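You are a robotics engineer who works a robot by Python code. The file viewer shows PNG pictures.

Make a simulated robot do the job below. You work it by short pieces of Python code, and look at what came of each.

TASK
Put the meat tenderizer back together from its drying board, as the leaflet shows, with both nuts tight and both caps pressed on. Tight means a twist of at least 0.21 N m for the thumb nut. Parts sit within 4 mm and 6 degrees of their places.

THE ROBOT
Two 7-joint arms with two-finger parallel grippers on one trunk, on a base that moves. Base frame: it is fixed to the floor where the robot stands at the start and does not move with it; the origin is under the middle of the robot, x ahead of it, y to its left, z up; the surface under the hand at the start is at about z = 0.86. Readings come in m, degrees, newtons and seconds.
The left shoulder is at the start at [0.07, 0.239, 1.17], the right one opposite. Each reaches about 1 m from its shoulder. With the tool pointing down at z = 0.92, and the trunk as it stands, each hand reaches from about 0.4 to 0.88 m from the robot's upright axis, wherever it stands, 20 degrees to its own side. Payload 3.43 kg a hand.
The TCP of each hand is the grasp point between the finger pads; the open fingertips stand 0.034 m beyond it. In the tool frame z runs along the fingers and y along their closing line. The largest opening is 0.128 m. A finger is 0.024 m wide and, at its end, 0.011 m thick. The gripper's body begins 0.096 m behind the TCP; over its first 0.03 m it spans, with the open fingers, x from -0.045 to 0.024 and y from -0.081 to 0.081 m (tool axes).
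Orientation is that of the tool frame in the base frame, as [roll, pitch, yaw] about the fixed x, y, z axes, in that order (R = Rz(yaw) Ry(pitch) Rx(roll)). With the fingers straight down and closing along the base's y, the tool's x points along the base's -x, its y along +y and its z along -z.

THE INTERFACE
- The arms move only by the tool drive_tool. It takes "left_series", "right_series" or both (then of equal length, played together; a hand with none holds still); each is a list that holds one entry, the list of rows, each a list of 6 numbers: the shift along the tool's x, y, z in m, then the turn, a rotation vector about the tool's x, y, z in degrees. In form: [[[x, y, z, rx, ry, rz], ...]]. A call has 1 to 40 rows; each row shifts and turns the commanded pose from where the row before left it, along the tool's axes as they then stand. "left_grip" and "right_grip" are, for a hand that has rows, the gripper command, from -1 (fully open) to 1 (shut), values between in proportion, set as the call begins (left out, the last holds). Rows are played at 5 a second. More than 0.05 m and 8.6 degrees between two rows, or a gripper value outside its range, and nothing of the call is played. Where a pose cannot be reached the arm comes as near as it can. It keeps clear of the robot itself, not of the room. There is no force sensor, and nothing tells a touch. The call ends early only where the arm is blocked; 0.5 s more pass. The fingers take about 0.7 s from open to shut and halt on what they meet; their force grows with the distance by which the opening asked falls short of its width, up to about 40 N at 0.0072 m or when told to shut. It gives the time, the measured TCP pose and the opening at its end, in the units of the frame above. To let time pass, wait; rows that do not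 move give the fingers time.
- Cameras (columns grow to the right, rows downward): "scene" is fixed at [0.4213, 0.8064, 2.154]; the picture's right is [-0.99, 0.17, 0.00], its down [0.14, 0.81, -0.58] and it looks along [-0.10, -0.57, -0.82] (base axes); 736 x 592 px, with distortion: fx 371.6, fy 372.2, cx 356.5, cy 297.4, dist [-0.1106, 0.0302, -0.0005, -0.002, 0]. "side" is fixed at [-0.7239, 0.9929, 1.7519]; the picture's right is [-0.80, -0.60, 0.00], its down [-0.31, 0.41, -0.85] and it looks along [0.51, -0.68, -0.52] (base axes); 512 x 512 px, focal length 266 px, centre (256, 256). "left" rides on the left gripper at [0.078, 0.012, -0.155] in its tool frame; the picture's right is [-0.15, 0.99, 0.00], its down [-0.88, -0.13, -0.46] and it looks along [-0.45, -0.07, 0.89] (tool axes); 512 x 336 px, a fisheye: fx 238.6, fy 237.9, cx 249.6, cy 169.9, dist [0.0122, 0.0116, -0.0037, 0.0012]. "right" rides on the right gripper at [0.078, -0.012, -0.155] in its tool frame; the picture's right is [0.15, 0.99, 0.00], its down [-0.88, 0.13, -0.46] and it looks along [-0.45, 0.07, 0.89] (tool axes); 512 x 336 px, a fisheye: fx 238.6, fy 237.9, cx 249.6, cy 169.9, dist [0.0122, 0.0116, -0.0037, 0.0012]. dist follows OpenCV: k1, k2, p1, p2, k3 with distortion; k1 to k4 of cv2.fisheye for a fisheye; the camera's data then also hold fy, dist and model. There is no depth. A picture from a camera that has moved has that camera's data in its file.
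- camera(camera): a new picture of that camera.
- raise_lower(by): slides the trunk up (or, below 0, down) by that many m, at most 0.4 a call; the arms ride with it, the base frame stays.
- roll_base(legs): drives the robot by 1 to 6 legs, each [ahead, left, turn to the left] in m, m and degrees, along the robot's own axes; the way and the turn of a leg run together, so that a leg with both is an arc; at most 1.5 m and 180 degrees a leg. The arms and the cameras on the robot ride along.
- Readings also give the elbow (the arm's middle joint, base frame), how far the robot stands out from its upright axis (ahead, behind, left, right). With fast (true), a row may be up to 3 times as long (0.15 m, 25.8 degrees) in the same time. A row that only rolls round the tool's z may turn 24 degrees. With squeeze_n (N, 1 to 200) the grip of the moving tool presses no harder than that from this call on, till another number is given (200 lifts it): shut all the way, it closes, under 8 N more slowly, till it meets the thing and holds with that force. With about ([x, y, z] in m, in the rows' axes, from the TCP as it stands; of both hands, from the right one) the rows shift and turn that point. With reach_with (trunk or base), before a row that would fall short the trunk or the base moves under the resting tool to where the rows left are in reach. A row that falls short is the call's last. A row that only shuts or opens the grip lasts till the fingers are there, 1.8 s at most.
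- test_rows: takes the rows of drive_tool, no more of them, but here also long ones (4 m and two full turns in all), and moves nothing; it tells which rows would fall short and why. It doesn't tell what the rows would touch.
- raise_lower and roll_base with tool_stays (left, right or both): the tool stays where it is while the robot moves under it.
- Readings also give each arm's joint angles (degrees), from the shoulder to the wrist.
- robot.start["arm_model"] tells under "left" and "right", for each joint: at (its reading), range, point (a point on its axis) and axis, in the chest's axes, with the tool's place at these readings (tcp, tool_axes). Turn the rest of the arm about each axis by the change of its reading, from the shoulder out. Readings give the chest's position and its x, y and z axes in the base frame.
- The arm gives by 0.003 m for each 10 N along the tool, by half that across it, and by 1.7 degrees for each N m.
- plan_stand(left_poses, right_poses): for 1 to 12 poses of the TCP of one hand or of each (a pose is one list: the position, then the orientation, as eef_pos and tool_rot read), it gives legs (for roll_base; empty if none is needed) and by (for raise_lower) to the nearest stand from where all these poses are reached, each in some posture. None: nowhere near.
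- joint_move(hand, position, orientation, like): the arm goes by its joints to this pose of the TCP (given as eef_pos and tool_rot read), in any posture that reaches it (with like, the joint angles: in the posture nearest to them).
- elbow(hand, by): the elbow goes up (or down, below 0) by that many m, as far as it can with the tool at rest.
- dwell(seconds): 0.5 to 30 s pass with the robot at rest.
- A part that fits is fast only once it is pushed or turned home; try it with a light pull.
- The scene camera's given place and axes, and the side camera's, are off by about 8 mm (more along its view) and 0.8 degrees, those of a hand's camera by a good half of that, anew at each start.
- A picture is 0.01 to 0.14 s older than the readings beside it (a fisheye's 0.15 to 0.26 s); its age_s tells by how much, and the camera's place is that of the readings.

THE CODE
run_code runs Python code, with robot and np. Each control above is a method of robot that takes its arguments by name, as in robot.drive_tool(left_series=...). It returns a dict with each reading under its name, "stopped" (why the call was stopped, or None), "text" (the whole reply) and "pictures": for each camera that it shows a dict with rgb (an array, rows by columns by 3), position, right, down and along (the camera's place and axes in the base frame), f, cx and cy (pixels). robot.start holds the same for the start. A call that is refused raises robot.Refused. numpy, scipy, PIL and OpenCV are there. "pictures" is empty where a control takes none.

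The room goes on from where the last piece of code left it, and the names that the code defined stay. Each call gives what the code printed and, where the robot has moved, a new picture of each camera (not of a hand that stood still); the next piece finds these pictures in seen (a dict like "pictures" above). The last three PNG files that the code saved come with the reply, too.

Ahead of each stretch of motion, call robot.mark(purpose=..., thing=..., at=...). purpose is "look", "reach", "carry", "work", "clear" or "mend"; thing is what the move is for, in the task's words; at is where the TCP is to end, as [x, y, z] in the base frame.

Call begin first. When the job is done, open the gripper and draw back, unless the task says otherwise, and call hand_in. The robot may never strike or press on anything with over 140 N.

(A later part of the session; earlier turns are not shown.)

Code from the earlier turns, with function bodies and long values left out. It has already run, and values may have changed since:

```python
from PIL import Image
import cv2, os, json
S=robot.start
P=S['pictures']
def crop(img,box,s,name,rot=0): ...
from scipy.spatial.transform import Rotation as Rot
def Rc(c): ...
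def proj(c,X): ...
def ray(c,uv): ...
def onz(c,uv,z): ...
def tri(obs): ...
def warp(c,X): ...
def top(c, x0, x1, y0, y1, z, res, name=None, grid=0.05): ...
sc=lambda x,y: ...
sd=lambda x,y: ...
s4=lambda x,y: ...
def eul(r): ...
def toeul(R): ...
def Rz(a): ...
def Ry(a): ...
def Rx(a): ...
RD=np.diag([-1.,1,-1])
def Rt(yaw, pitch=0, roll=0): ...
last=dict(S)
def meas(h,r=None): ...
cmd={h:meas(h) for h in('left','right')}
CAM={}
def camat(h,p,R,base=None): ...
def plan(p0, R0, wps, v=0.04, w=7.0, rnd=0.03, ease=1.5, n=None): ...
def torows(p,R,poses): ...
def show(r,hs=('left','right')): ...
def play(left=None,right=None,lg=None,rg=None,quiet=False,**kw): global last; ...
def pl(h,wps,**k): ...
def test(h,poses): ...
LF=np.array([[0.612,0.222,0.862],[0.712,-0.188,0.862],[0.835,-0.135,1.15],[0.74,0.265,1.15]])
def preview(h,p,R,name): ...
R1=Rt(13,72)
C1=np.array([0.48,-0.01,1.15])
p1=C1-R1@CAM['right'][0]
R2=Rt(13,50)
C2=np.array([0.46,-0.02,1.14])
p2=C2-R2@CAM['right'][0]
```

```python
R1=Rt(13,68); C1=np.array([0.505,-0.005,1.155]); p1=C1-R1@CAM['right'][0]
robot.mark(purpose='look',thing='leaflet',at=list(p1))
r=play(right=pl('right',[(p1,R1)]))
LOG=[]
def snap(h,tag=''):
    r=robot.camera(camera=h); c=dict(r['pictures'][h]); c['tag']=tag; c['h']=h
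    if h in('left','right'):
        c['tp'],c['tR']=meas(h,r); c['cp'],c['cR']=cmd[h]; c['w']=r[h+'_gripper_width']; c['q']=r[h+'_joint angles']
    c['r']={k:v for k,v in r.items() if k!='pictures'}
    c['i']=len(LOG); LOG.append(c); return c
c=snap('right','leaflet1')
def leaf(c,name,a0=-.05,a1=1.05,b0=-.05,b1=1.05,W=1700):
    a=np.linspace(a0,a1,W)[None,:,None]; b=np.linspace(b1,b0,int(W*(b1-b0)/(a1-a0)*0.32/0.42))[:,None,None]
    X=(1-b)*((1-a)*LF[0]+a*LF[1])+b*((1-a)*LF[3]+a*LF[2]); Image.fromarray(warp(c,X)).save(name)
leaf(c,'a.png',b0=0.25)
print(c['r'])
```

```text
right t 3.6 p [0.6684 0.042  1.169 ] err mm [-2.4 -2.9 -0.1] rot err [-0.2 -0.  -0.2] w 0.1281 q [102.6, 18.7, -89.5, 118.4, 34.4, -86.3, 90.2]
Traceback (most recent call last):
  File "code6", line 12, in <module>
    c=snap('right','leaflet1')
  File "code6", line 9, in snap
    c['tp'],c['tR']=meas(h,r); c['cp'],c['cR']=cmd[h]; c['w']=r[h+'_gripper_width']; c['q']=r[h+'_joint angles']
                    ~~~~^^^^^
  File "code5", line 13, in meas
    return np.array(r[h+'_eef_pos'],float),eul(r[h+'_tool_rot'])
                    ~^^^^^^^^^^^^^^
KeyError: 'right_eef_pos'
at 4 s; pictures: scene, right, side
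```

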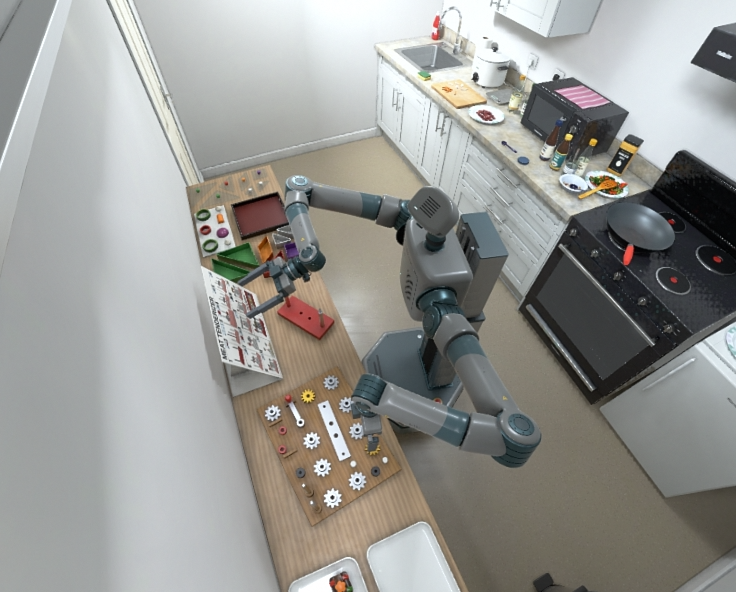

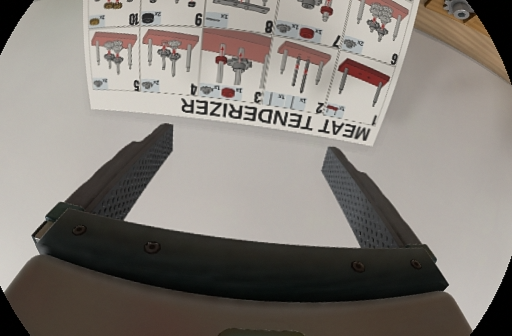

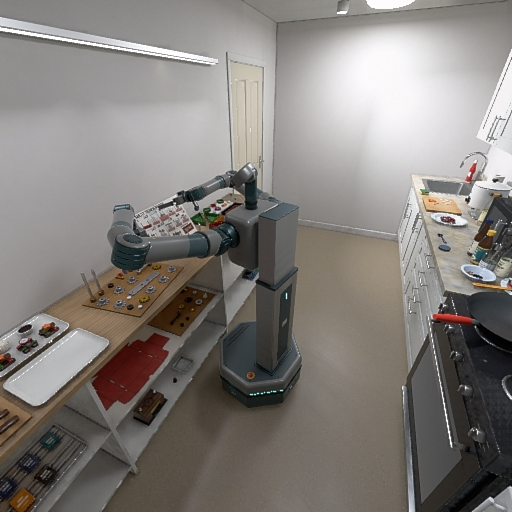

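```python
def snap(h,tag='',n=1):
    r=robot.camera(camera=h); c=dict(r['pictures'][h]); c['tag']=tag; c['h']=h
    if n>1:
        ims=[c['rgb'].astype(float)]+[robot.camera(camera=h)['pictures'][h]['rgb'].astype(float) for i in range(n-1)]
        c['rgb']=np.clip(np.mean(ims,0)+.5,0,255).astype(np.uint8)
    if h in('left','right'):
        c['tp'],c['tR']=meas(h); c['cp'],c['cR']=cmd[h]; c['w']=last[h+'_gripper_width']; c['q']=last[h+'_joint angles']
    c['r']={k:v for k,v in last.items() if k!='pictures'}
    c['i']=len(LOG); LOG.append(c); return c
c=snap('right','leaflet1')
def leaf(c,name,a0=-.05,a1=1.05,b0=-.05,b1=1.05,W=1700):
    a=np.linspace(a0,a1,W)[None,:,None]; b=np.linspace(b1,b0,int(W*(b1-b0)/(a1-a0)*0.32/0.42))[:,None,None]
    X=(1-b)*((1-a)*LF[0]+a*LF[1])+b*((1-a)*LF[3]+a*LF[2]); Image.fromarray(warp(c,X)).save(name)
leaf(c,'a.png',b0=0.25)
print(c['r'])
print(robot.camera(camera='right')['text'])
p,R=meas('right'); print(R.T@(c['position']-p), R.T@Rc(c))
```

```text
{'stopped': None, 'text': "t: 3.6\nleft_eef_pos: [0.3524, 0.4901, 1.0892]\nleft_tool_rot: [180.0, -0.1, -179.9]\nleft_gripper_width: 0.1279\nleft_joint angles: [20.8, 110.0, -7.4, 127.6, 113.5, -89.6, 32.6]\nleft_elbow: [0.0514, 0.6432, 1.3182]\nright_eef_pos: [0.6684, 0.042, 1.169]\nright_tool_rot: [-179.5, 68.0, -166.7]\nright_gripper_width: 0.1281\nright_joint angles: [102.6, 18.7, -89.5, 118.4, 34.4, -86.3, 90.2]\nright_elbow: [0.4776, -0.3477, 1.2624]\nright joints allow a turn about the tool's z of: [160.0, -320.0]\ntrunk travel left (down, up): [-0.65, 0.29]\nrobot x, y, heading: [0.002, 0.0026, 0.2]\nstands out: [0.72, 0.299, 0.731, 0.404]\nchest position: [0.0034, 0.0027, 1.1705]\nchest axes: [[1.0, 0.0, -0.003], [0.0, 1.0, -0.0017], [0.003, 0.0017, 1.0]]", 't': 3.6, 'left_eef_pos':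 [0.3524, 0.4901, 1.0892], 'left_tool_rot': [180.0, -0.1, -179.9], 'left_gripper_width': 0.1279, 'left_joint angles': [20.8, 110.0, -7.4, 127.6, 113.5, -89.6, 32.6], 'left_elbow': [0.0514, 0.6432, 1.3182], 'right_eef_pos': [0.6684, 0.042, 1.169], 'right_tool_rot': [-179.5, 68.0, -166.7], 'right_gripper_width': 0.1281, 'right_joint angles': [102.6, 18.7, -89.5, 118.4, 34.4, -86.3, 90.2], 'right_elbow': [0.4776, -0.3477, 1.2624], "right joints allow a turn about the tool's z of": [160.0, -320.0], 'trunk travel left (down, up)': [-0.65, 0.29], 'robot x, y, heading': [0.002, 0.0026, 0.2], 'stands out': [0.72, 0.299, 0.731, 0.404], 'chest position': [0.0034, 0.0027, 1.1705], 'chest axes': [[1.0, 0.0, -0.003], [0.0, 1.0, -0.0017], [0.003, 0.0017, 1.0]]}
taken
[ 0.07573984 -0.01247425 -0.15532614] [[ 0.14558945 -0.88149773 -0.4491831 ]
 [ 0.98934314  0.12881533  0.06787321]
 [-0.00196841 -0.45427784  0.89085788]]
at 4 s; pictures: a.png
```

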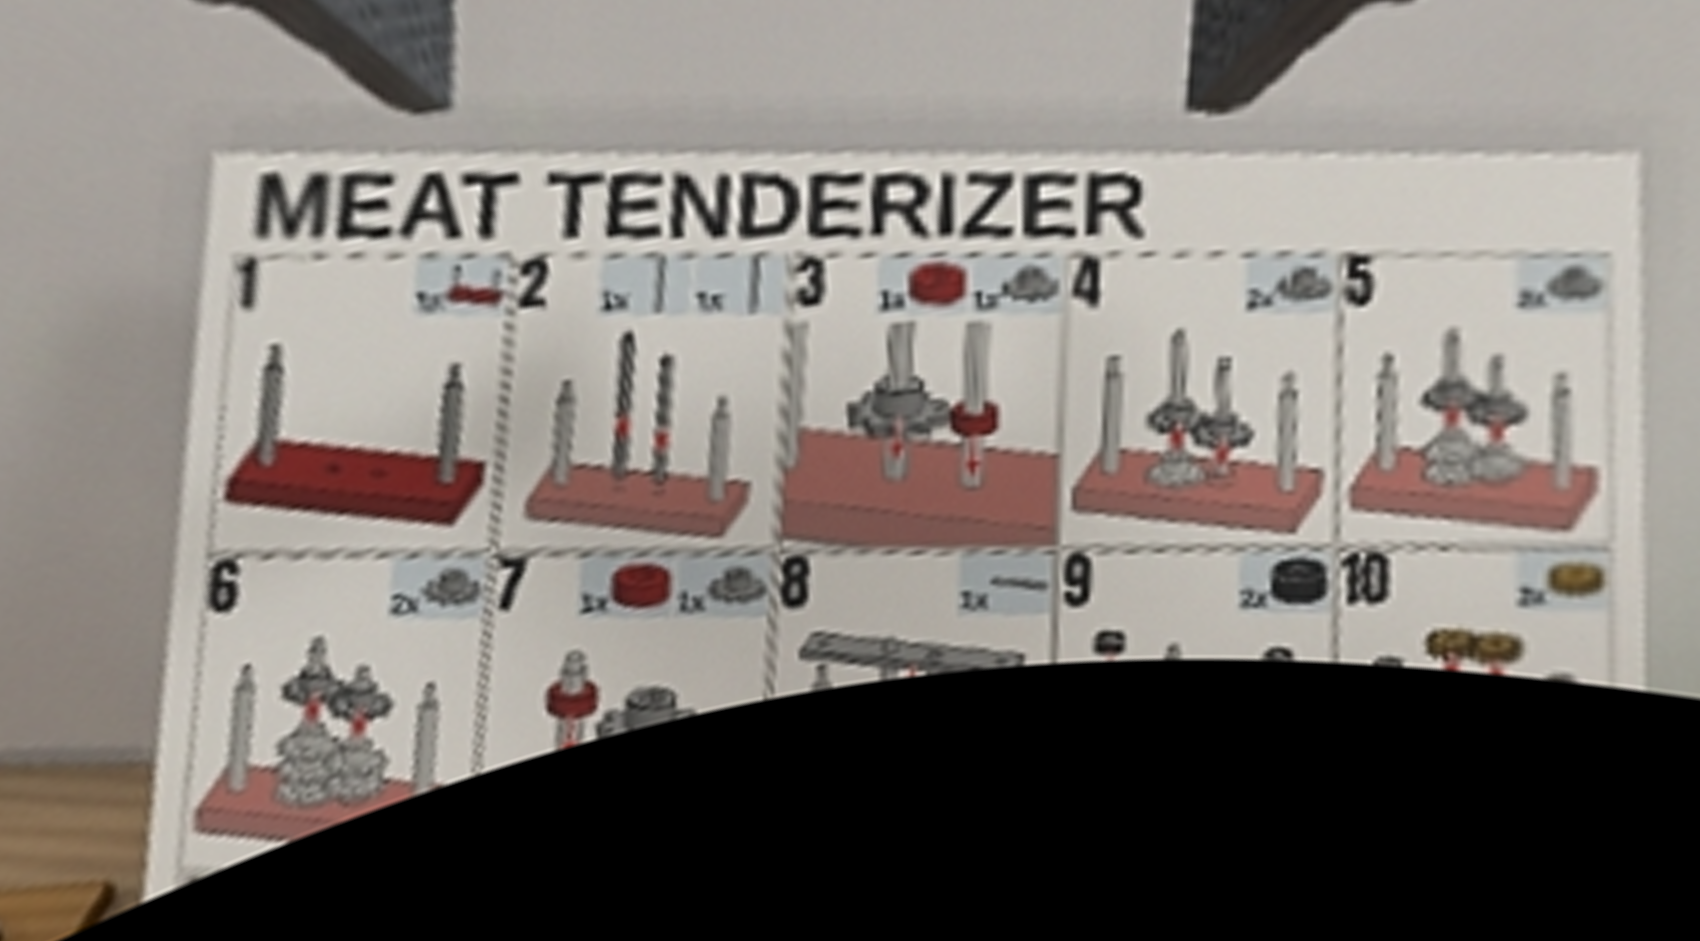

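```python
def leafpx(c,x,y,a0=-.05,a1=1.05,b0=-.05,b1=1.05,W=1700):
    H=int(W*(b1-b0)/(a1-a0)*0.32/0.42); a=a0+(a1-a0)*x/(W-1); b=b1+(b0-b1)*y/(H-1)
    return proj(c,(1-b)*((1-a)*LF[0]+a*LF[1])+b*((1-a)*LF[3]+a*LF[2]))
tl=tri([(c,leafpx(c,213,153,b0=.25)),(P['scene'],sc(222,748))]);tr=tri([(c,leafpx(c,1640,152,b0=.25)),(P['scene'],sc(78,76))])
print(tl,tr)
LF[3]=tl[0];LF[2]=tr[0]
R2=Rt(13,42); C2=np.array([0.50,-0.005,1.11]); p2=C2-R2@CAM['right'][0]
nrm=np.cross(LF[3]-LF[0],LF[1]-LF[0]);nrm/=np.linalg.norm(nrm);print(nrm,p2,(p2+R2[:,2]*0.034-LF[0])@nrm)
preview('right',p2,R2,'b.png')
```

```text
(array([0.75652861, 0.25270066, 1.12065117]), [array([ 4. , -1.7]), array([-1.6, -1.4])]) (array([ 0.84265351, -0.14808888,  1.12389275]), [array([ 1.8, -1.1]), array([ 0.1, -0.8])])
[ 0.84367527  0.20577446 -0.4958517 ] [0.65479944 0.04230517 1.04689205] -0.06026302225317986
at 4 s; pictures: b.png
```

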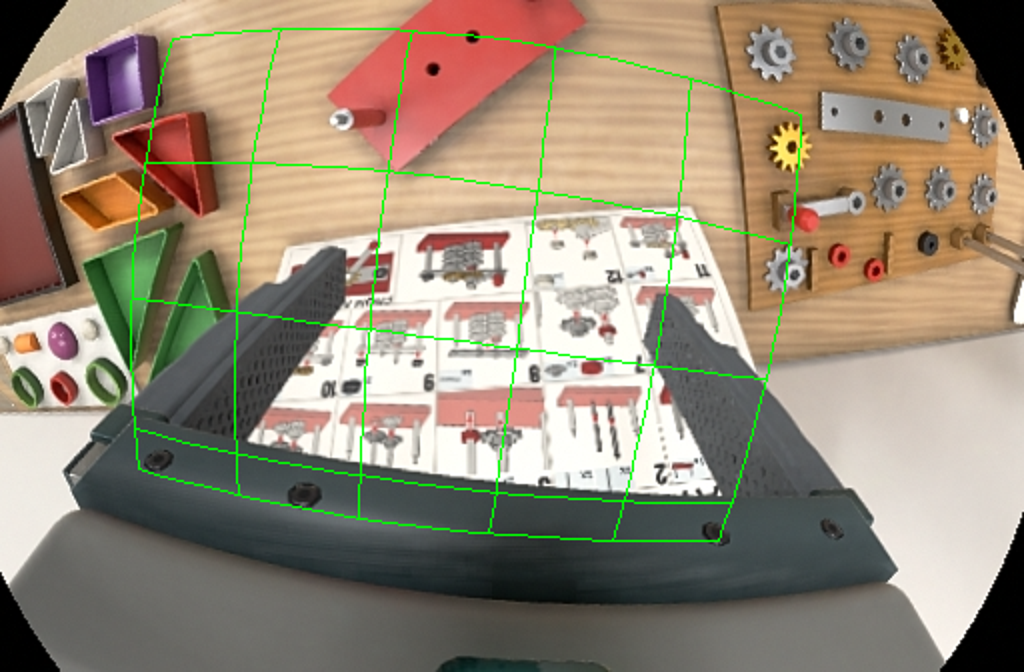

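```python
R2=Rt(13,44); C2=np.array([0.508,-0.008,1.10]); p2=C2-R2@CAM['right'][0]
robot.mark(purpose='look',thing='leaflet',at=list(p2))
r=play(right=pl('right',[(p2,R2)]))
c=snap('right','leaflet2',n=4)
leaf(c,'a.png',b1=0.7)
leaf(c,'b.png',a0=0.38,a1=1.03,b0=-0.02,b1=0.36)
leaf(c,'c.png',a0=0.0,a1=0.45,b0=-0.02,b1=0.62,W=1100)
```

```text
right t 5.2 p [0.661  0.0368 1.0443] err mm [-3.8 -3.   1.7] rot err [ 0.1 -0.2 -0.2] w 0.1281 q [97.3, 17.8, -91.2, 111.4, 52.6, -82.3, 84.4]
at 5 s; pictures: scene, right, side, a.png, b.png, c.png
```

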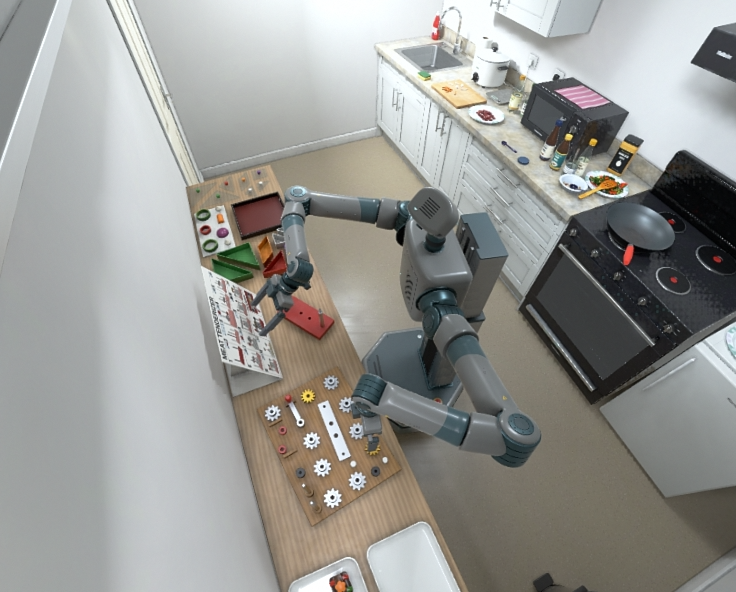

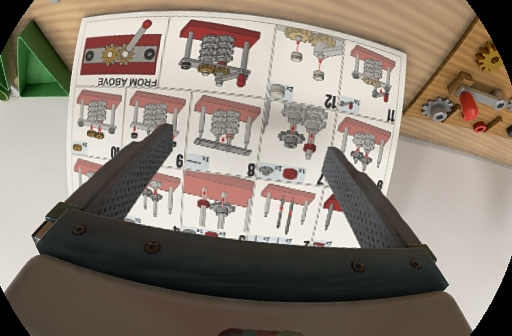

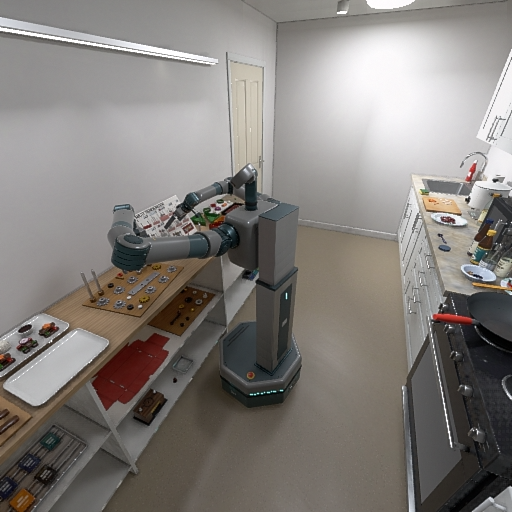

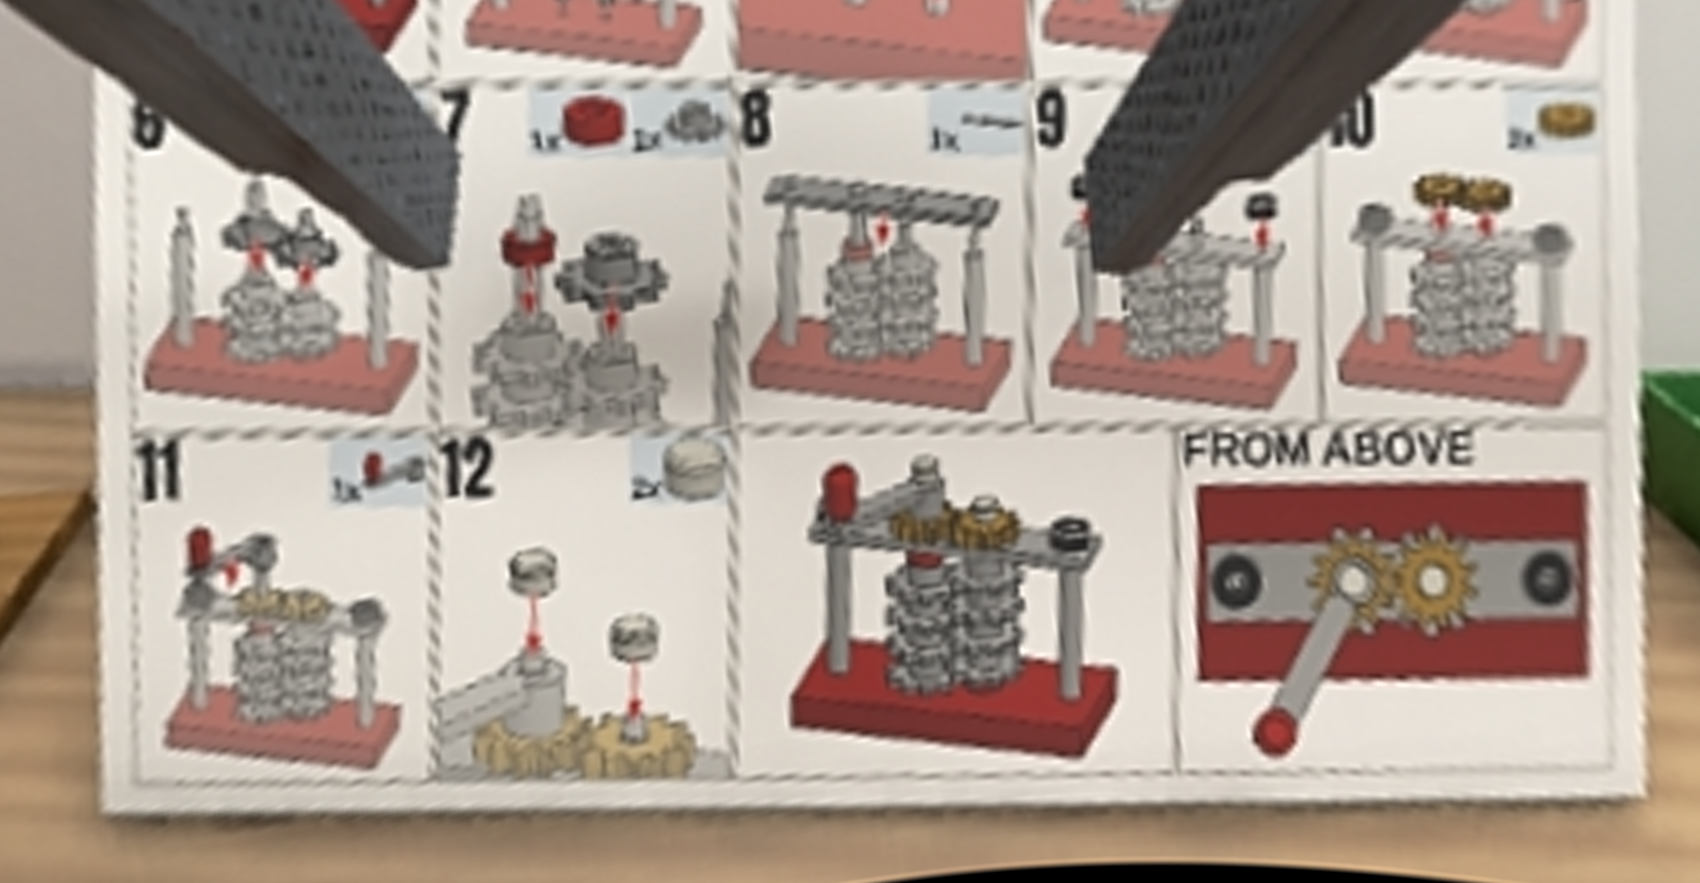

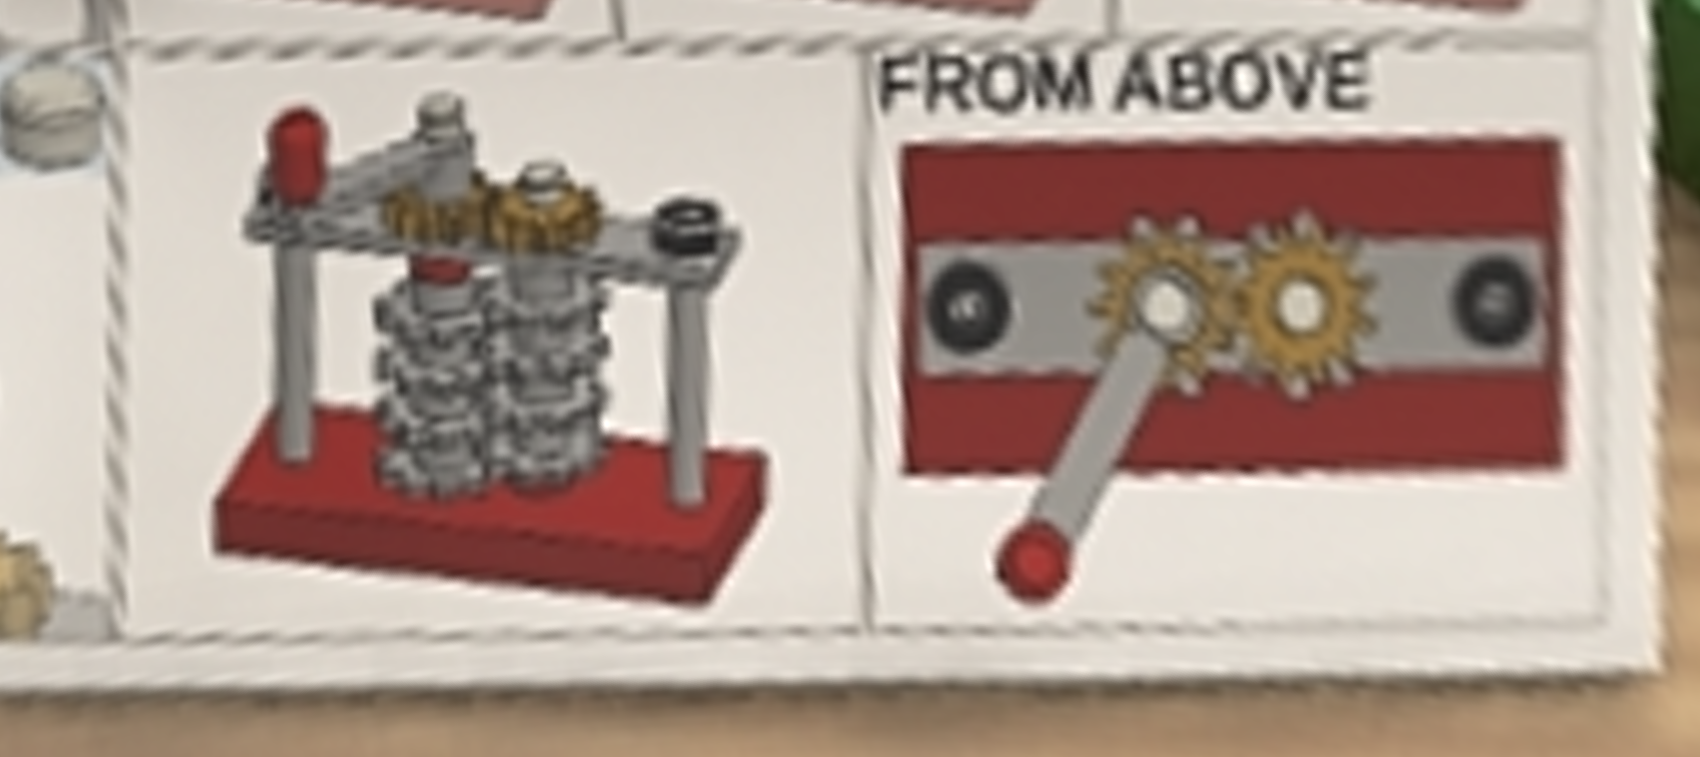

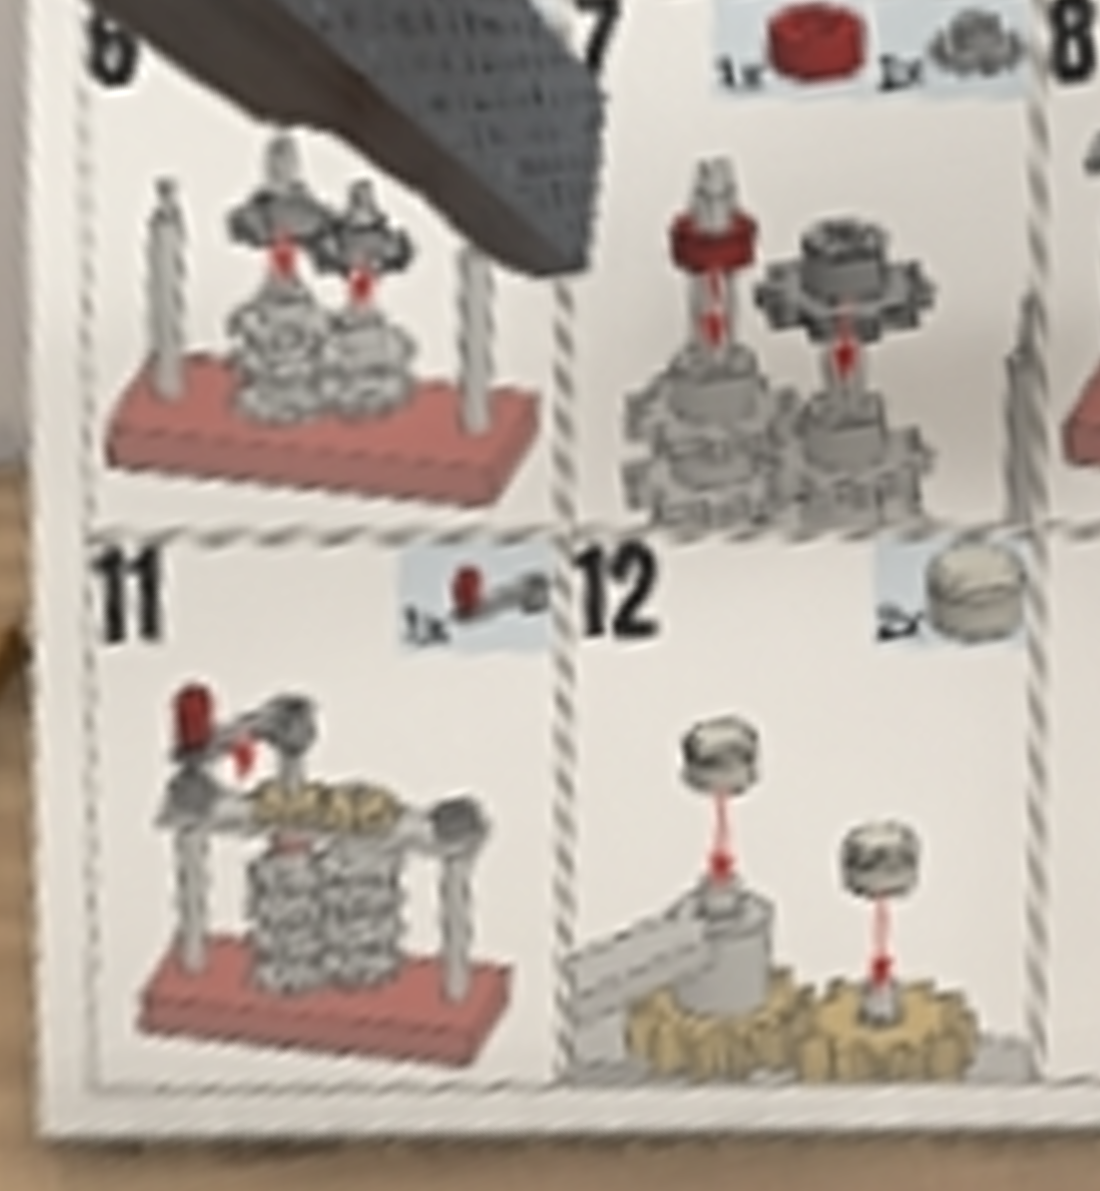

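```python
for c in LOG:
    for nm,(p,R) in (('meas',(c['tp'],c['tR'])),('cmd',(c['cp'],c['cR']))):
        print(nm,np.round(R.T@(c['position']-p),4),np.round(Rot.from_matrix(CAM['right'][1].T@R.T@Rc(c)).as_rotvec(degrees=True),2))
c=seen['right']; print(c['position'],LOG[-1]['position'])
print(last['text'])
crop(P['left']['rgb'],(0,160,110,290),8,'a.png')
crop(P['right']['rgb'],(150,0,310,100),8,'b.png')
```

```text
meas [ 0.0757 -0.0125 -0.1553] [ 0.11 -0.05  0.07]
cmd [ 0.0769 -0.0143 -0.1581] [ 0.14 -0.19 -0.13]
meas [ 0.0765 -0.0106 -0.1553] [-0.09 -0.09 -0.03]
cmd [ 0.079  -0.0121 -0.1594] [-0.27 -0.31  0.1 ]
[ 0.5043 -0.0097  1.1023] [ 0.5043 -0.0097  1.1023]
t: 5.2
left_eef_pos: [0.3522, 0.49, 1.0894]
left_tool_rot: [180.0, -0.1, -179.9]
left_gripper_width: 0.1279
left_joint angles: [20.7, 110.2, -6.9, 127.4, 114.0, -89.9, 32.5]
left_elbow: [0.0473, 0.6428, 1.3163]
right_eef_pos: [0.661, 0.0368, 1.0443]
right_tool_rot: [179.9, 44.2, -167.3]
right_gripper_width: 0.1281
right_joint angles: [97.3, 17.8, -91.2, 111.4, 52.6, -82.3, 84.4]
right_elbow: [0.4853, -0.3381, 1.2206]
right joints allow a turn about the tool's z of: [130.0, -300.0]
trunk travel left (down, up): [-0.65, 0.29]
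robot x, y, heading: [0.002, 0.0026, 0.2]
stands out: [0.709, 0.299, 0.73, 0.396]
chest position: [0.0039, 0.0014, 1.1669]
chest axes: [[1.0, 0.0, -0.003], [0.0, 1.0, -0.0017], [0.003, 0.0017, 1.0]]
at 5 s; pictures: a.png, b.png
```

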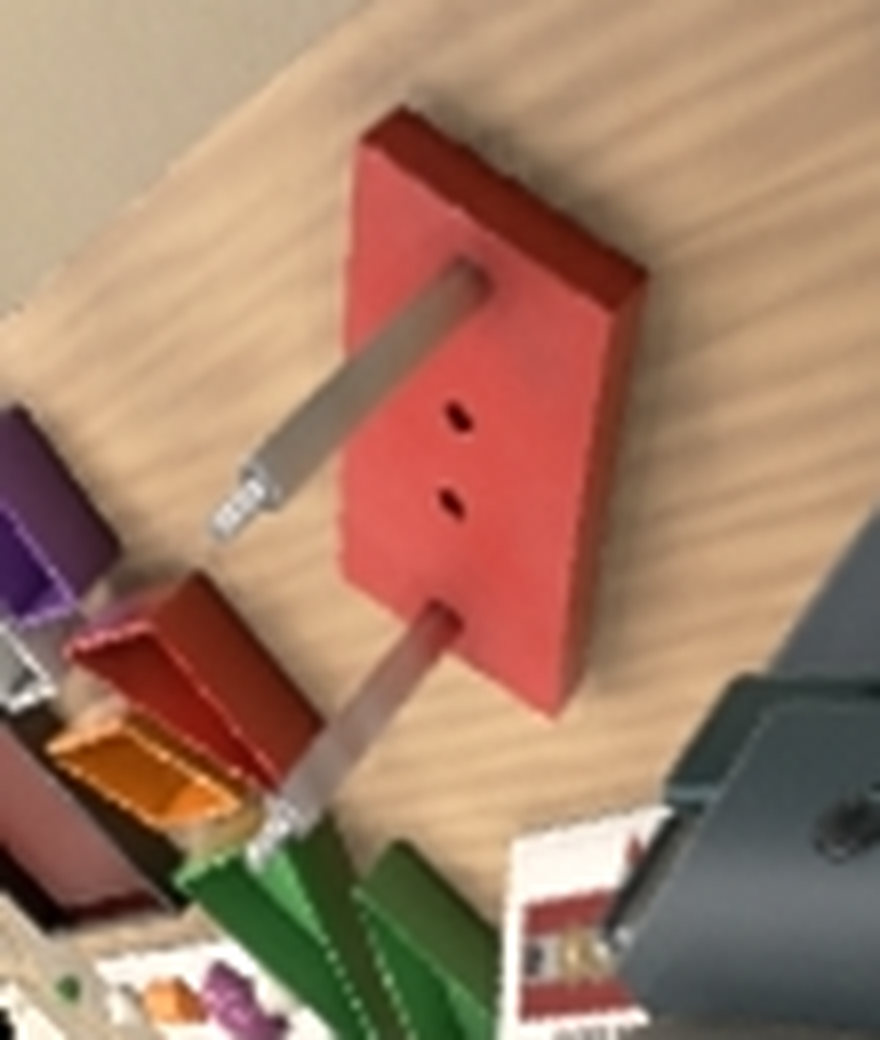

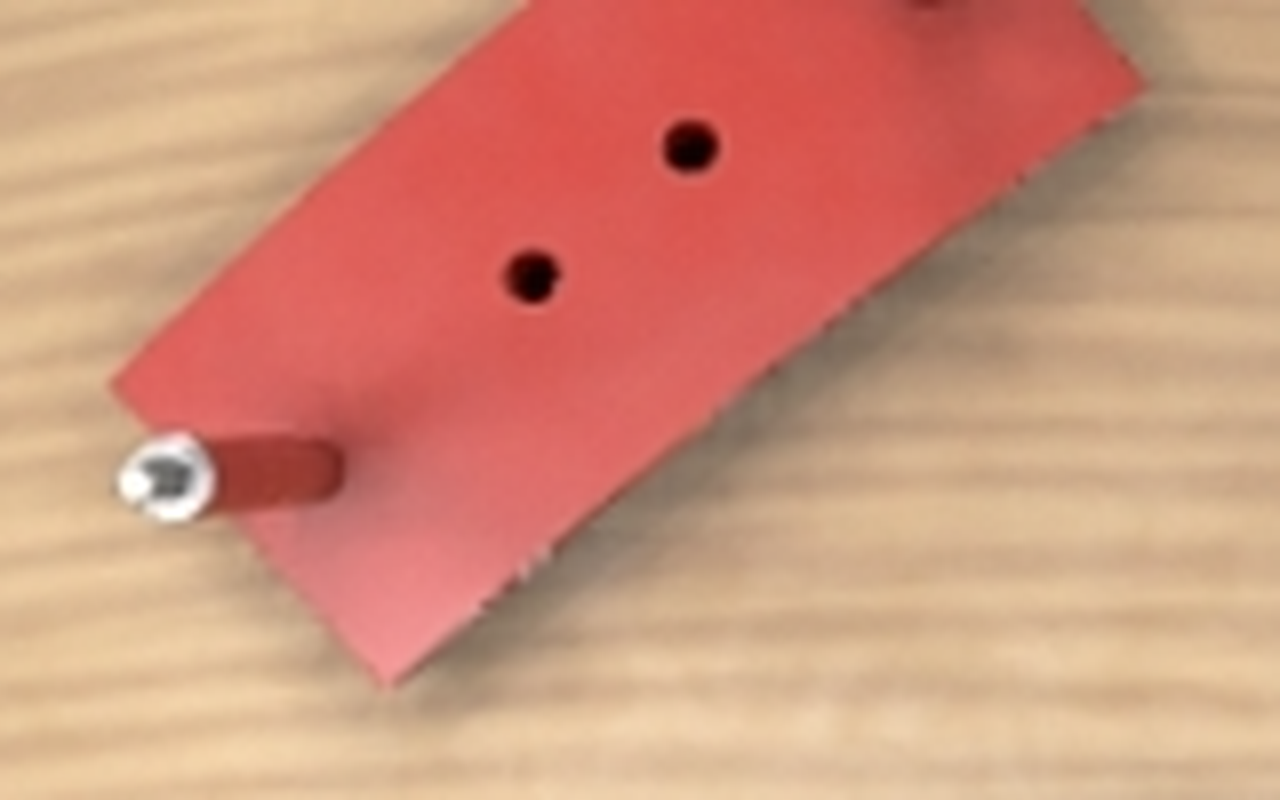

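```python
from scipy.optimize import least_squares
AM=S['arm_model']
def fk(h,q,full=False,chest=None):
    m=AM[h]; R=np.eye(3); t=np.zeros(3); pts=[]
    for i in range(7):
        a=np.array(m['axis'][i]);a=a/np.linalg.norm(a); p=np.array(m['point'][i])
        pts.append(R@p+t)
        Q=Rot.from_rotvec(a*np.radians(q[i]-m['at'][i])).as_matrix()
        t=t+R@(p-Q@p); R=R@Q
    cp=np.array(last['chest position']) if chest is None else chest; CA=np.array(last['chest axes']).T
    T=np.array(m['tool_axes']).T
    o=(cp+CA@(R@np.array(m['tcp'])+t),CA@R@T)
    return o+([cp+CA@x for x in pts],) if full else o
def ik(h,p,R,q0,dz=0):
    rg=np.array(AM[h]['range']); ch=np.array(last['chest position'])+[0,0,dz]; q0=np.clip(q0,rg[:,0]+.1,rg[:,1]-.1)
    def f(q):
        a,B=fk(h,q,chest=ch); return np.r_[(a-p)*1000,Rot.from_matrix(R.T@B).as_rotvec(degrees=True)*3,(q-q0)*0.01]
    s=least_squares(f,q0,bounds=(rg[:,0],rg[:,1])); return s.x,np.abs(s.fun[:6]).max()
def ikpath(h,poses,q0,dz=0):
    q=np.array(q0,float);mx=0
    for p,R in poses: q,e=ik(h,p,R,q,dz); mx=max(mx,e)
    return np.round(q),round(mx,1),np.round(fk(h,q,True,np.array(last['chest position'])+[0,0,dz])[2][3],2)
print(fk('right',last['right_joint angles'])[0],meas('right')[0],fk('left',last['left_joint angles'])[0],meas('left')[0])
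L8=lambda x,y:np.array([x/8-.5,160+y/8-.5]); R8=lambda x,y:np.array([150+x/8-.5,y/8-.5])
hA=tri([(P['left'],L8(458,416)),(P['right'],R8(691,146))]);hB=tri([(P['left'],L8(451,504)),(P['right'],R8(532,277))]);print(hA,hB)
print('postB tip',tri([(P['left'],L8(256,860)),(P['right'],R8(135,485))]))
print('corner',tri([(P['left'],L8(614,312)),(P['right'],R8(1146,90))]),tri([(P['left'],L8(556,718)),(P['right'],R8(388,690))]),tri([(P['left'],L8(342,578)),(P['right'],R8(110,385))]))
M0=(hA[0]+hB[0])/2; uu=hB[0]-hA[0]; uu[2]=0; uu/=np.linalg.norm(uu); dd=np.array([-uu[1],uu[0],0]); print(M0,uu,dd)
def Robs(az,el,up=1):
    z=np.array([np.cos(np.radians(az))*np.cos(np.radians(el)),np.sin(np.radians(az))*np.cos(np.radians(el)),np.sin(np.radians(el))])
    x=np.array([0,0,1.])-z*z[2]; x=x/np.linalg.norm(x)*up; return np.stack([x,np.cross(z,x),z],1)
for dz in(0,0.12,0.2):
    for up in(1,-1):
        Ro=Robs(49,0,up); C=M0-dd*0.25; C[2]=1.03 if up>0 else .97; po=C-Ro@CAM['right'][0]
        mid=(np.array([0.52,-0.08,1.13]),Robs(25,-20,-1)@Rz(-80 if up>0 else 0))
        print(dz,up,np.round(po,3),ikpath('right',plan(*meas('right'),[mid,(po,Ro)],v=.08,w=20),last['right_joint angles'],dz))
    for p,y in(([0.535,0.685,1.08],0),([0.49,-0.02,1.14],-40),([0.49,-0.02,0.93],-40),([0.32,0.6,0.9],0),([0.56,-0.1,1.08],-40)):
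        print('  L',p,ikpath('left',plan(*meas('left'),[(p,Rt(y))],v=.1,w=20),last['left_joint angles'],dz))
```

```text
[0.65817369 0.03429604 1.0462202 ] [0.661  0.0368 1.0443] [0.34927142 0.48594938 1.09074733] [0.3522 0.49   1.0894]
(array([ 0.49926512, -0.01761866,  0.88514516]), [array([-1.3, -0.9]), array([0.9, 2. ])]) (array([ 0.53325944, -0.0486432 ,  0.88468181]), [array([-1.1, -0.8]), array([0.8, 1.8])])
postB tip (array([ 0.58380319, -0.09553417,  1.0027695 ]), [array([-1.4, -1. ]), array([1.4, 2.7])])
corner (array([0.46876913, 0.07914215, 0.88559292]), [array([-1.3, -1. ]), array([0.7, 1.9])]) (array([ 0.63259212, -0.07189856,  0.88082281]), [array([-0.7, -0.6]), array([0.6, 1.3])]) (array([ 0.56538723, -0.14497082,  0.88352456]), [array([-1.2, -0.8]), array([1. , 1.9])])
[ 0.51626228 -0.03313093  0.88491348] [ 0.73863422 -0.67410644  0.        ] [0.67410644 0.73863422 0.        ]
0 1 [ 0.458 -0.108  0.952] (array([  79.,   58., -128.,  142.,  -64.,  -50.,  -61.]), np.float64(46.9), array([ 0.31, -0.59,  1.1 ]))
0 -1 [ 0.441 -0.093  1.048] (array([  83.,   63., -118.,  144.,  -67.,  -36.,  129.]), np.float64(38.6), array([ 0.28, -0.61,  1.13]))
  L [0.535, 0.685, 1.08] (array([-30., 120.,  16.,  71., 120., -83.,  -9.]), np.float64(0.0), array([0.21, 0.61, 1.34]))
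  L [0.49, -0.02, 1.14] (array([-65., 147.,  90., 118., 113., -71.,  46.]), np.float64(48.6), array([0.41, 0.44, 1.33]))
  L [0.49, -0.02, 0.93] (array([-66., 147.,  61., 127.,  94., -43.,  49.]), np.float64(66.9), array([0.42, 0.45, 1.31]))
  L [0.32, 0.6, 0.9] (array([ 27., 112., -52., 121.,  96., -61.,  15.]), np.float64(0.0), array([0.03, 0.65, 1.3 ]))
  L [0.56, -0.1, 1.08] (array([-66., 147.,  79., 117., 105., -49.,  42.]), np.float64(91.8), array([0.42, 0.44, 1.31]))
0.12 1 [ 0.458 -0.108  0.952] (array([  76.,   43., -147.,  127.,  -78.,  -69.,  -48.]), np.float64(31.3), array([ 0.38, -0.52,  1.18]))
0.12 -1 [ 0.441 -0.093  1.048] (array([  69.,   57., -123.,  142.,  -65.,  -51.,  114.]), np.float64(24.5), array([ 0.3 , -0.58,  1.18]))
  L [0.535, 0.685, 1.08] (array([-40., 115.,  17.,  76., 116., -71.,  -6.]), np.float64(0.0), array([0.22, 0.62, 1.41]))
  L [0.49, -0.02, 1.14] (array([-66., 147.,  75., 124., 104., -57.,  47.]), np.float64(52.8), array([0.42, 0.45, 1.43]))
  L [0.49, -0.02, 0.93] (array([-66., 147.,  45., 129.,  81., -28.,  54.]), np.float64(100.1), array([0.42, 0.45, 1.42]))
  L [0.32, 0.6, 0.9] (array([ 12., 103., -52., 116.,  84., -49.,  22.]), np.float64(0.0), array([0.08, 0.66, 1.36]))
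  L [0.56, -0.1, 1.08] (array([-66., 147.,  64., 121.,  96., -36.,  45.]), np.float64(111.1), array([0.42, 0.45, 1.43]))
0.2 1 [ 0.458 -0.108  0.952] (array([  68.,   38., -147.,  114.,  -81.,  -73.,  -43.]), np.float64(1.8), array([ 0.38, -0.49,  1.21]))
0.2 -1 [ 0.441 -0.093  1.048] (array([  60.,   53., -123.,  131.,  -77.,  -52.,  122.]), np.float64(0.4), array([ 0.3 , -0.57,  1.21]))
  L [0.535, 0.685, 1.08] (array([  42.,   69.,  -28.,   76.,   71., -101.,   -4.]), np.float64(0.0), array([0.21, 0.63, 1.26]))
  L [0.49, -0.02, 1.14] (array([  72.,   11.,  -67.,  111.,   79., -114.,   54.]), np.float64(0.0), array([0.48, 0.29, 1.24]))
  L [0.49, -0.02, 0.93] (array([  46.,   11.,  -67.,  103.,   49., -108.,   36.]), np.float64(0.0), array([0.39, 0.29, 1.08]))
  L [0.32, 0.6, 0.9] (array([  1.,  94., -47., 110.,  76., -46.,  24.]), np.float64(0.0), array([0.09, 0.67, 1.38]))
  L [0.56, -0.1, 1.08] (array([  69.,    1.,  -69.,   88.,   67., -109.,   40.]), np.float64(0.0), array([0.47, 0.21, 1.22]))
at 5 s; pictures: none, as the robot has not moved
```

```python
def rodr(a,t):
    K=np.array([[0,-a[2],a[1]],[a[2],0,-a[0]],[-a[1],a[0],0]]); return np.eye(3)+np.sin(t)*K+(1-np.cos(t))*K@K
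MOD={h:dict(a=np.array([np.array(x)/np.linalg.norm(x) for x in AM[h]['axis']]),p=np.array(AM[h]['point']),at=np.array(AM[h]['at']),rg=np.array(AM[h]['range']),tcp=np.array(AM[h]['tcp']),T=np.array(AM[h]['tool_axes']).T) for h in AM}
def fkj(h,q):
    m=MOD[h];R=np.eye(3);t=np.zeros(3);ps=[];ax=[]
    for i in range(7):
        ps.append(R@m['p'][i]+t);ax.append(R@m['a'][i]);Q=rodr(m['a'][i],np.radians(q[i]-m['at'][i]));t=t+R@(m['p'][i]-Q@m['p'][i]);R=R@Q
    p=R@m['tcp']+t;ps=np.array(ps);ax=np.array(ax)
    return p,R@m['T'],np.r_[np.cross(ax,p-ps).T,ax.T],ps
def ikm(h,p,R,q,it=60):
    rg=MOD[h]['rg'];q=np.array(q,float)
    for k in range(it):
        a,B,J,ps=fkj(h,q); e=np.r_[p-a,cv2.Rodrigues(R@B.T)[0].ravel()]
        Ji=J.T@np.linalg.inv(J@J.T+1e-4*np.eye(6))
        g=np.exp(-(q-rg[:,0])/12)-np.exp(-(rg[:,1]-q)/12)
        dq=np.degrees(Ji@e)+((np.eye(7)-Ji@J)@g*25 if k<it-6 else 0); dq*=min(1,15/np.abs(dq).max())
        q=np.clip(q+dq,rg[:,0],rg[:,1])
    return q,np.linalg.norm(e),np.minimum(q-rg[:,0],rg[:,1]-q).min(),ps
ch0=np.array([0.0036,0.0027,1.1694])
KP=[([0.535,0.685,1.10],0),([0.50,-0.02,1.15],-42),([0.50,-0.02,0.93],-42),([0.30,0.57,0.9],0),([0.58,-0.1,1.06],-42),([0.45,0.03,1.06],-42),([0.43,0.27,0.9],0),([0.66,0.35,0.9],0)]
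Ro=Robs(48,0,1); C=M0-dd*0.25; C[2]=1.03; po=C-Ro@CAM['right'][0]
for dx,dy,th,dz in[(0,0,0,.15),(0,0,0,.27),(-.1,0,0,.15),(-.1,0,0,.27),(-.1,-.08,0,.27),(-.1,0,-15,.27),(-.12,0.05,-15,.27),(-.05,0,-15,.27),(-.12,0,-15,.2)]:
    ch=ch0+[dx,dy,dz];Q=Rz(th);o=[]
    for p,y in KP:
        q,e,m,ps=ikm('left',Q.T@(p-ch),Q.T@Rt(y),[45,50,-50,100,70,-90,20]); o.append((int(m) if e<2e-3 else -1))
    q,e,m,ps=ikm('right',Q.T@(po-ch),Q.T@Ro,[60,40,-120,114,-80,-70,-40])
    print(dx,dy,th,dz,o,'R',int(m) if e<2e-3 else -1,np.round(q),np.round(ch+Q@ps[3],2))
```

```text
0 0 0 0.15 [21, 35, 36, 23, 25, 21, 16, 35] R 22 [ 38.  56. -97. 122. -87. -38. -51.] [ 0.23 -0.58  1.11]
0 0 0 0.27 [31, 35, 35, 35, 24, 26, 29, 39] R 43 [  31.   48.  -98.  101. -105.  -44.  -34.] [ 0.23 -0.53  1.17]
-0.1 0 0 0.15 [24, 34, 34, 34, 19, 37, 33, 34] R 33 [ 47.  52. -97. 110. -89. -34. -38.] [ 0.18 -0.55  1.12]
-0.1 0 0 0.27 [30, 34, 31, 46, 17, 37, 38, 21] R 48 [  40.   43.  -99.   90. -107.  -42.  -22.] [ 0.18 -0.51  1.18]
code12:17: RuntimeWarning: divide by zero encountered in scalar divide
  dq=np.degrees(Ji@e)+((np.eye(7)-Ji@J)@g*25 if k<it-6 else 0); dq*=min(1,15/np.abs(dq).max())
-0.1 -0.08 0 0.27 [-1, 36, 38, 58, 29, 37, 39, -1] R 49 [ 39.  35. -98.  90. -97. -39. -34.] [ 0.2  -0.54  1.15]
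-0.1 0 -15 0.27 [33, 36, 38, 42, 36, 30, 35, 41] R 43 [  47.   28. -104.   80. -117.  -36.  -10.] [ 0.13 -0.49  1.16]
-0.12 0.05 -15 0.27 [32, 36, 38, 38, 32, 37, 38, 41] R 40 [  50.   30. -106.   76. -122.  -40.   -0.] [ 0.12 -0.45  1.18]
-0.05 0 -15 0.27 [42, 31, 37, 37, 36, 22, 28, 42] R 44 [  43.   32. -103.   88. -114.  -35.  -18.] [ 0.15 -0.51  1.16]
-0.12 0 -15 0.2 [24, 34, 37, 37, 34, 31, 31, 37] R 45 [  52.   31. -101.   90. -109.  -29.  -16.] [ 0.12 -0.51  1.13]
at 5 s; pictures: none, as the robot has not moved
```

```python
robot.mark(purpose='reach',thing='long shaft',at=[0.535,0.685,1.03])
last=robot.raise_lower(by=0.22,tool_stays='left'); print(last['text'])
cmd={h:meas(h) for h in('left','right')}
Ro=Robs(48,0,1); C=M0-dd*0.26; C[2]=1.025; po=C-Ro@CAM['right'][0]
Rm=Robs(30,-25,-1)@Rz(-90)
wr=[(np.array([0.52,-0.08,1.2]),Rm),(po-dd*0.03+[0,0,0.07],Ro),(po,Ro)]
pr=pl('right',wr,v=.045,w=8.3); print(len(pr)); test('right',pr)
test('left',pl('left',[([0.535,0.685,1.12],Rt(0)),([0.5,-0.02,1.15],Rt(-42)),([0.5,-0.02,0.93],Rt(-42))],v=.08,w=8))
```

```text
t: 9.2
left_eef_pos: [0.3523, 0.4899, 1.0891]
left_tool_rot: [180.0, -0.1, -179.9]
left_gripper_width: 0.1279
left_joint angles: [14.6, 98.6, -32.8, 132.4, 83.9, -71.0, 40.0]
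left_elbow: [0.0865, 0.6629, 1.4379]
right_eef_pos: [0.6613, 0.0385, 1.2635]
right_tool_rot: [179.9, 44.2, -167.3]
right_gripper_width: 0.1281
right_joint angles: [97.5, 17.8, -91.4, 111.5, 52.7, -82.1, 84.7]
right_elbow: [0.4824, -0.3391, 1.4423]
trunk travel left (down, up): [-0.87, 0.07]
robot x, y, heading: [0.002, 0.0026, 0.2]
stands out: [0.709, 0.299, 0.747, 0.396]
chest position: [0.0044, 0.0027, 1.3879]
chest axes: [[1.0, 0.0, -0.0032], [0.0, 1.0, -0.0018], [0.0032, 0.0018, 1.0]]
28
right hand would fall short: row 11, 12, 13, 14, 15, 16, 17, 18, 19, 20, 21, 22, 23, 24, 25 (row 11: joint 4 at its end (1 is at the shoulder); short by 0.005 m and 2.0 degrees; another posture of the arm reaches the last pose; with reach_with the robot looks for a place from which the rows are in reach)
left hand would fall short: row 12, 13, 14, 15, 16, 17 (row 12: the arm would meet the other arm; short by 0.023 m and 1.0 degrees; another posture of the arm reaches the last pose; with reach_with the robot looks for a place from which the rows are in reach)
at 9 s; pictures: scene, right, side
```

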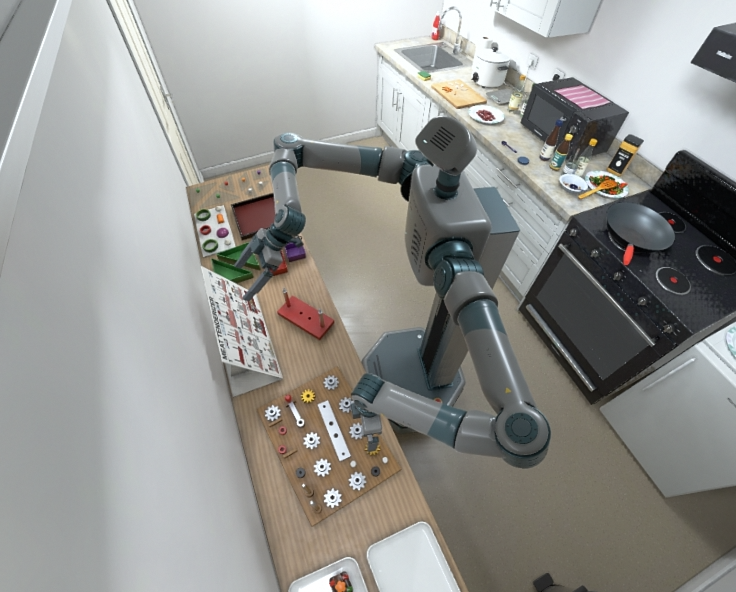

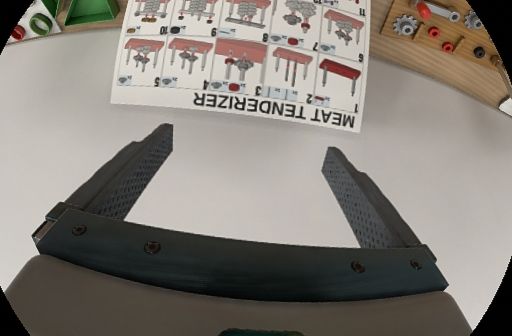

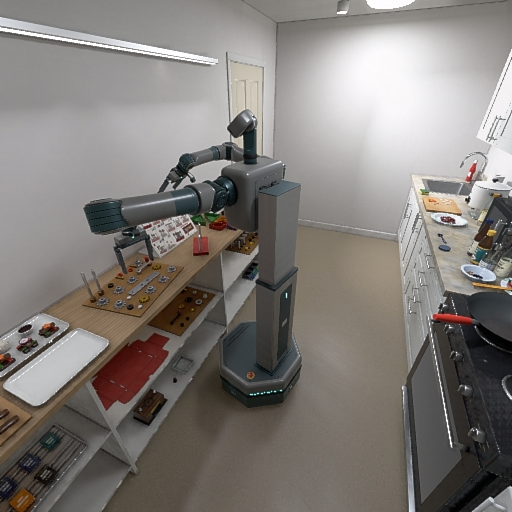

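```python
Rm=Robs(30,-28,-1)@Rz(-80)
wr=[(np.array([0.62,-0.13,1.16]),Rm),(np.array([0.455,-0.16,1.03]),Ro),(po,Ro)]
pr=pl('right',wr,v=.04,w=8.3,rnd=.04); print(len(pr),po); test('right',pr)
PB=np.array([0.584,-0.095,1.0]);PA=np.array([0.449,0.028,1.0])
def handpts(p,R,w=0.128):
    pts=[[x,s*(w/2+o),z] for x in(-.012,.012) for s in(-1,1) for o,z in((0,.034),(.011,.034),(.02,-.03),(0,-.03))]+[[x,y,z] for x in(-.045,.024) for y in(-.081,0,.081) for z in(-.096,-.13)]+[[.105,y,z] for y in(-.04,.04) for z in(-.135,-.18)]
    return p+np.array(pts)@R.T
def segd(X,P0,z0,z1):
    return np.sqrt(((X[:,:2]-P0[:2])**2).sum(1)+np.maximum(0,np.maximum(X[:,2]-z1,z0-X[:,2]))**2)
print([ (round(min(segd(handpts(*x),PB,.88,1.0).min(),segd(handpts(*x),PA,.88,1.0).min()),3),round(handpts(*x)[:,2].min(),3),round(((LF[0]-handpts(*x))@nrm).min(),2)) for x in pr[::2]])
```

```text
29 [ 0.45304867 -0.1175706   0.94722942]
every row is in reach
[(np.float64(0.262), np.float64(1.226), np.float64(0.16)), (np.float64(0.256), np.float64(1.196), np.float64(0.16)), (np.float64(0.214), np.float64(1.166), np.float64(0.16)), (np.float64(0.165), np.float64(1.138), np.float64(0.16)), (np.float64(0.123), np.float64(1.112), np.float64(0.17)), (np.float64(0.095), np.float64(1.09), np.float64(0.17)), (np.float64(0.077), np.float64(1.071), np.float64(0.18)), (np.float64(0.066), np.float64(1.051), np.float64(0.18)), (np.float64(0.067), np.float64(1.036), np.float64(0.18)), (np.float64(0.073), np.float64(1.023), np.float64(0.19)), (np.float64(0.081), np.float64(1.003), np.float64(0.2)), (np.float64(0.089), np.float64(0.99), np.float64(0.21)), (np.float64(0.098), np.float64(0.985), np.float64(0.22)), (np.float64(0.086), np.float64(0.945), np.float64(0.2)), (np.float64(0.071), np.float64(0.902), np.float64(0.18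))]
at 9 s; pictures: scene, side
```

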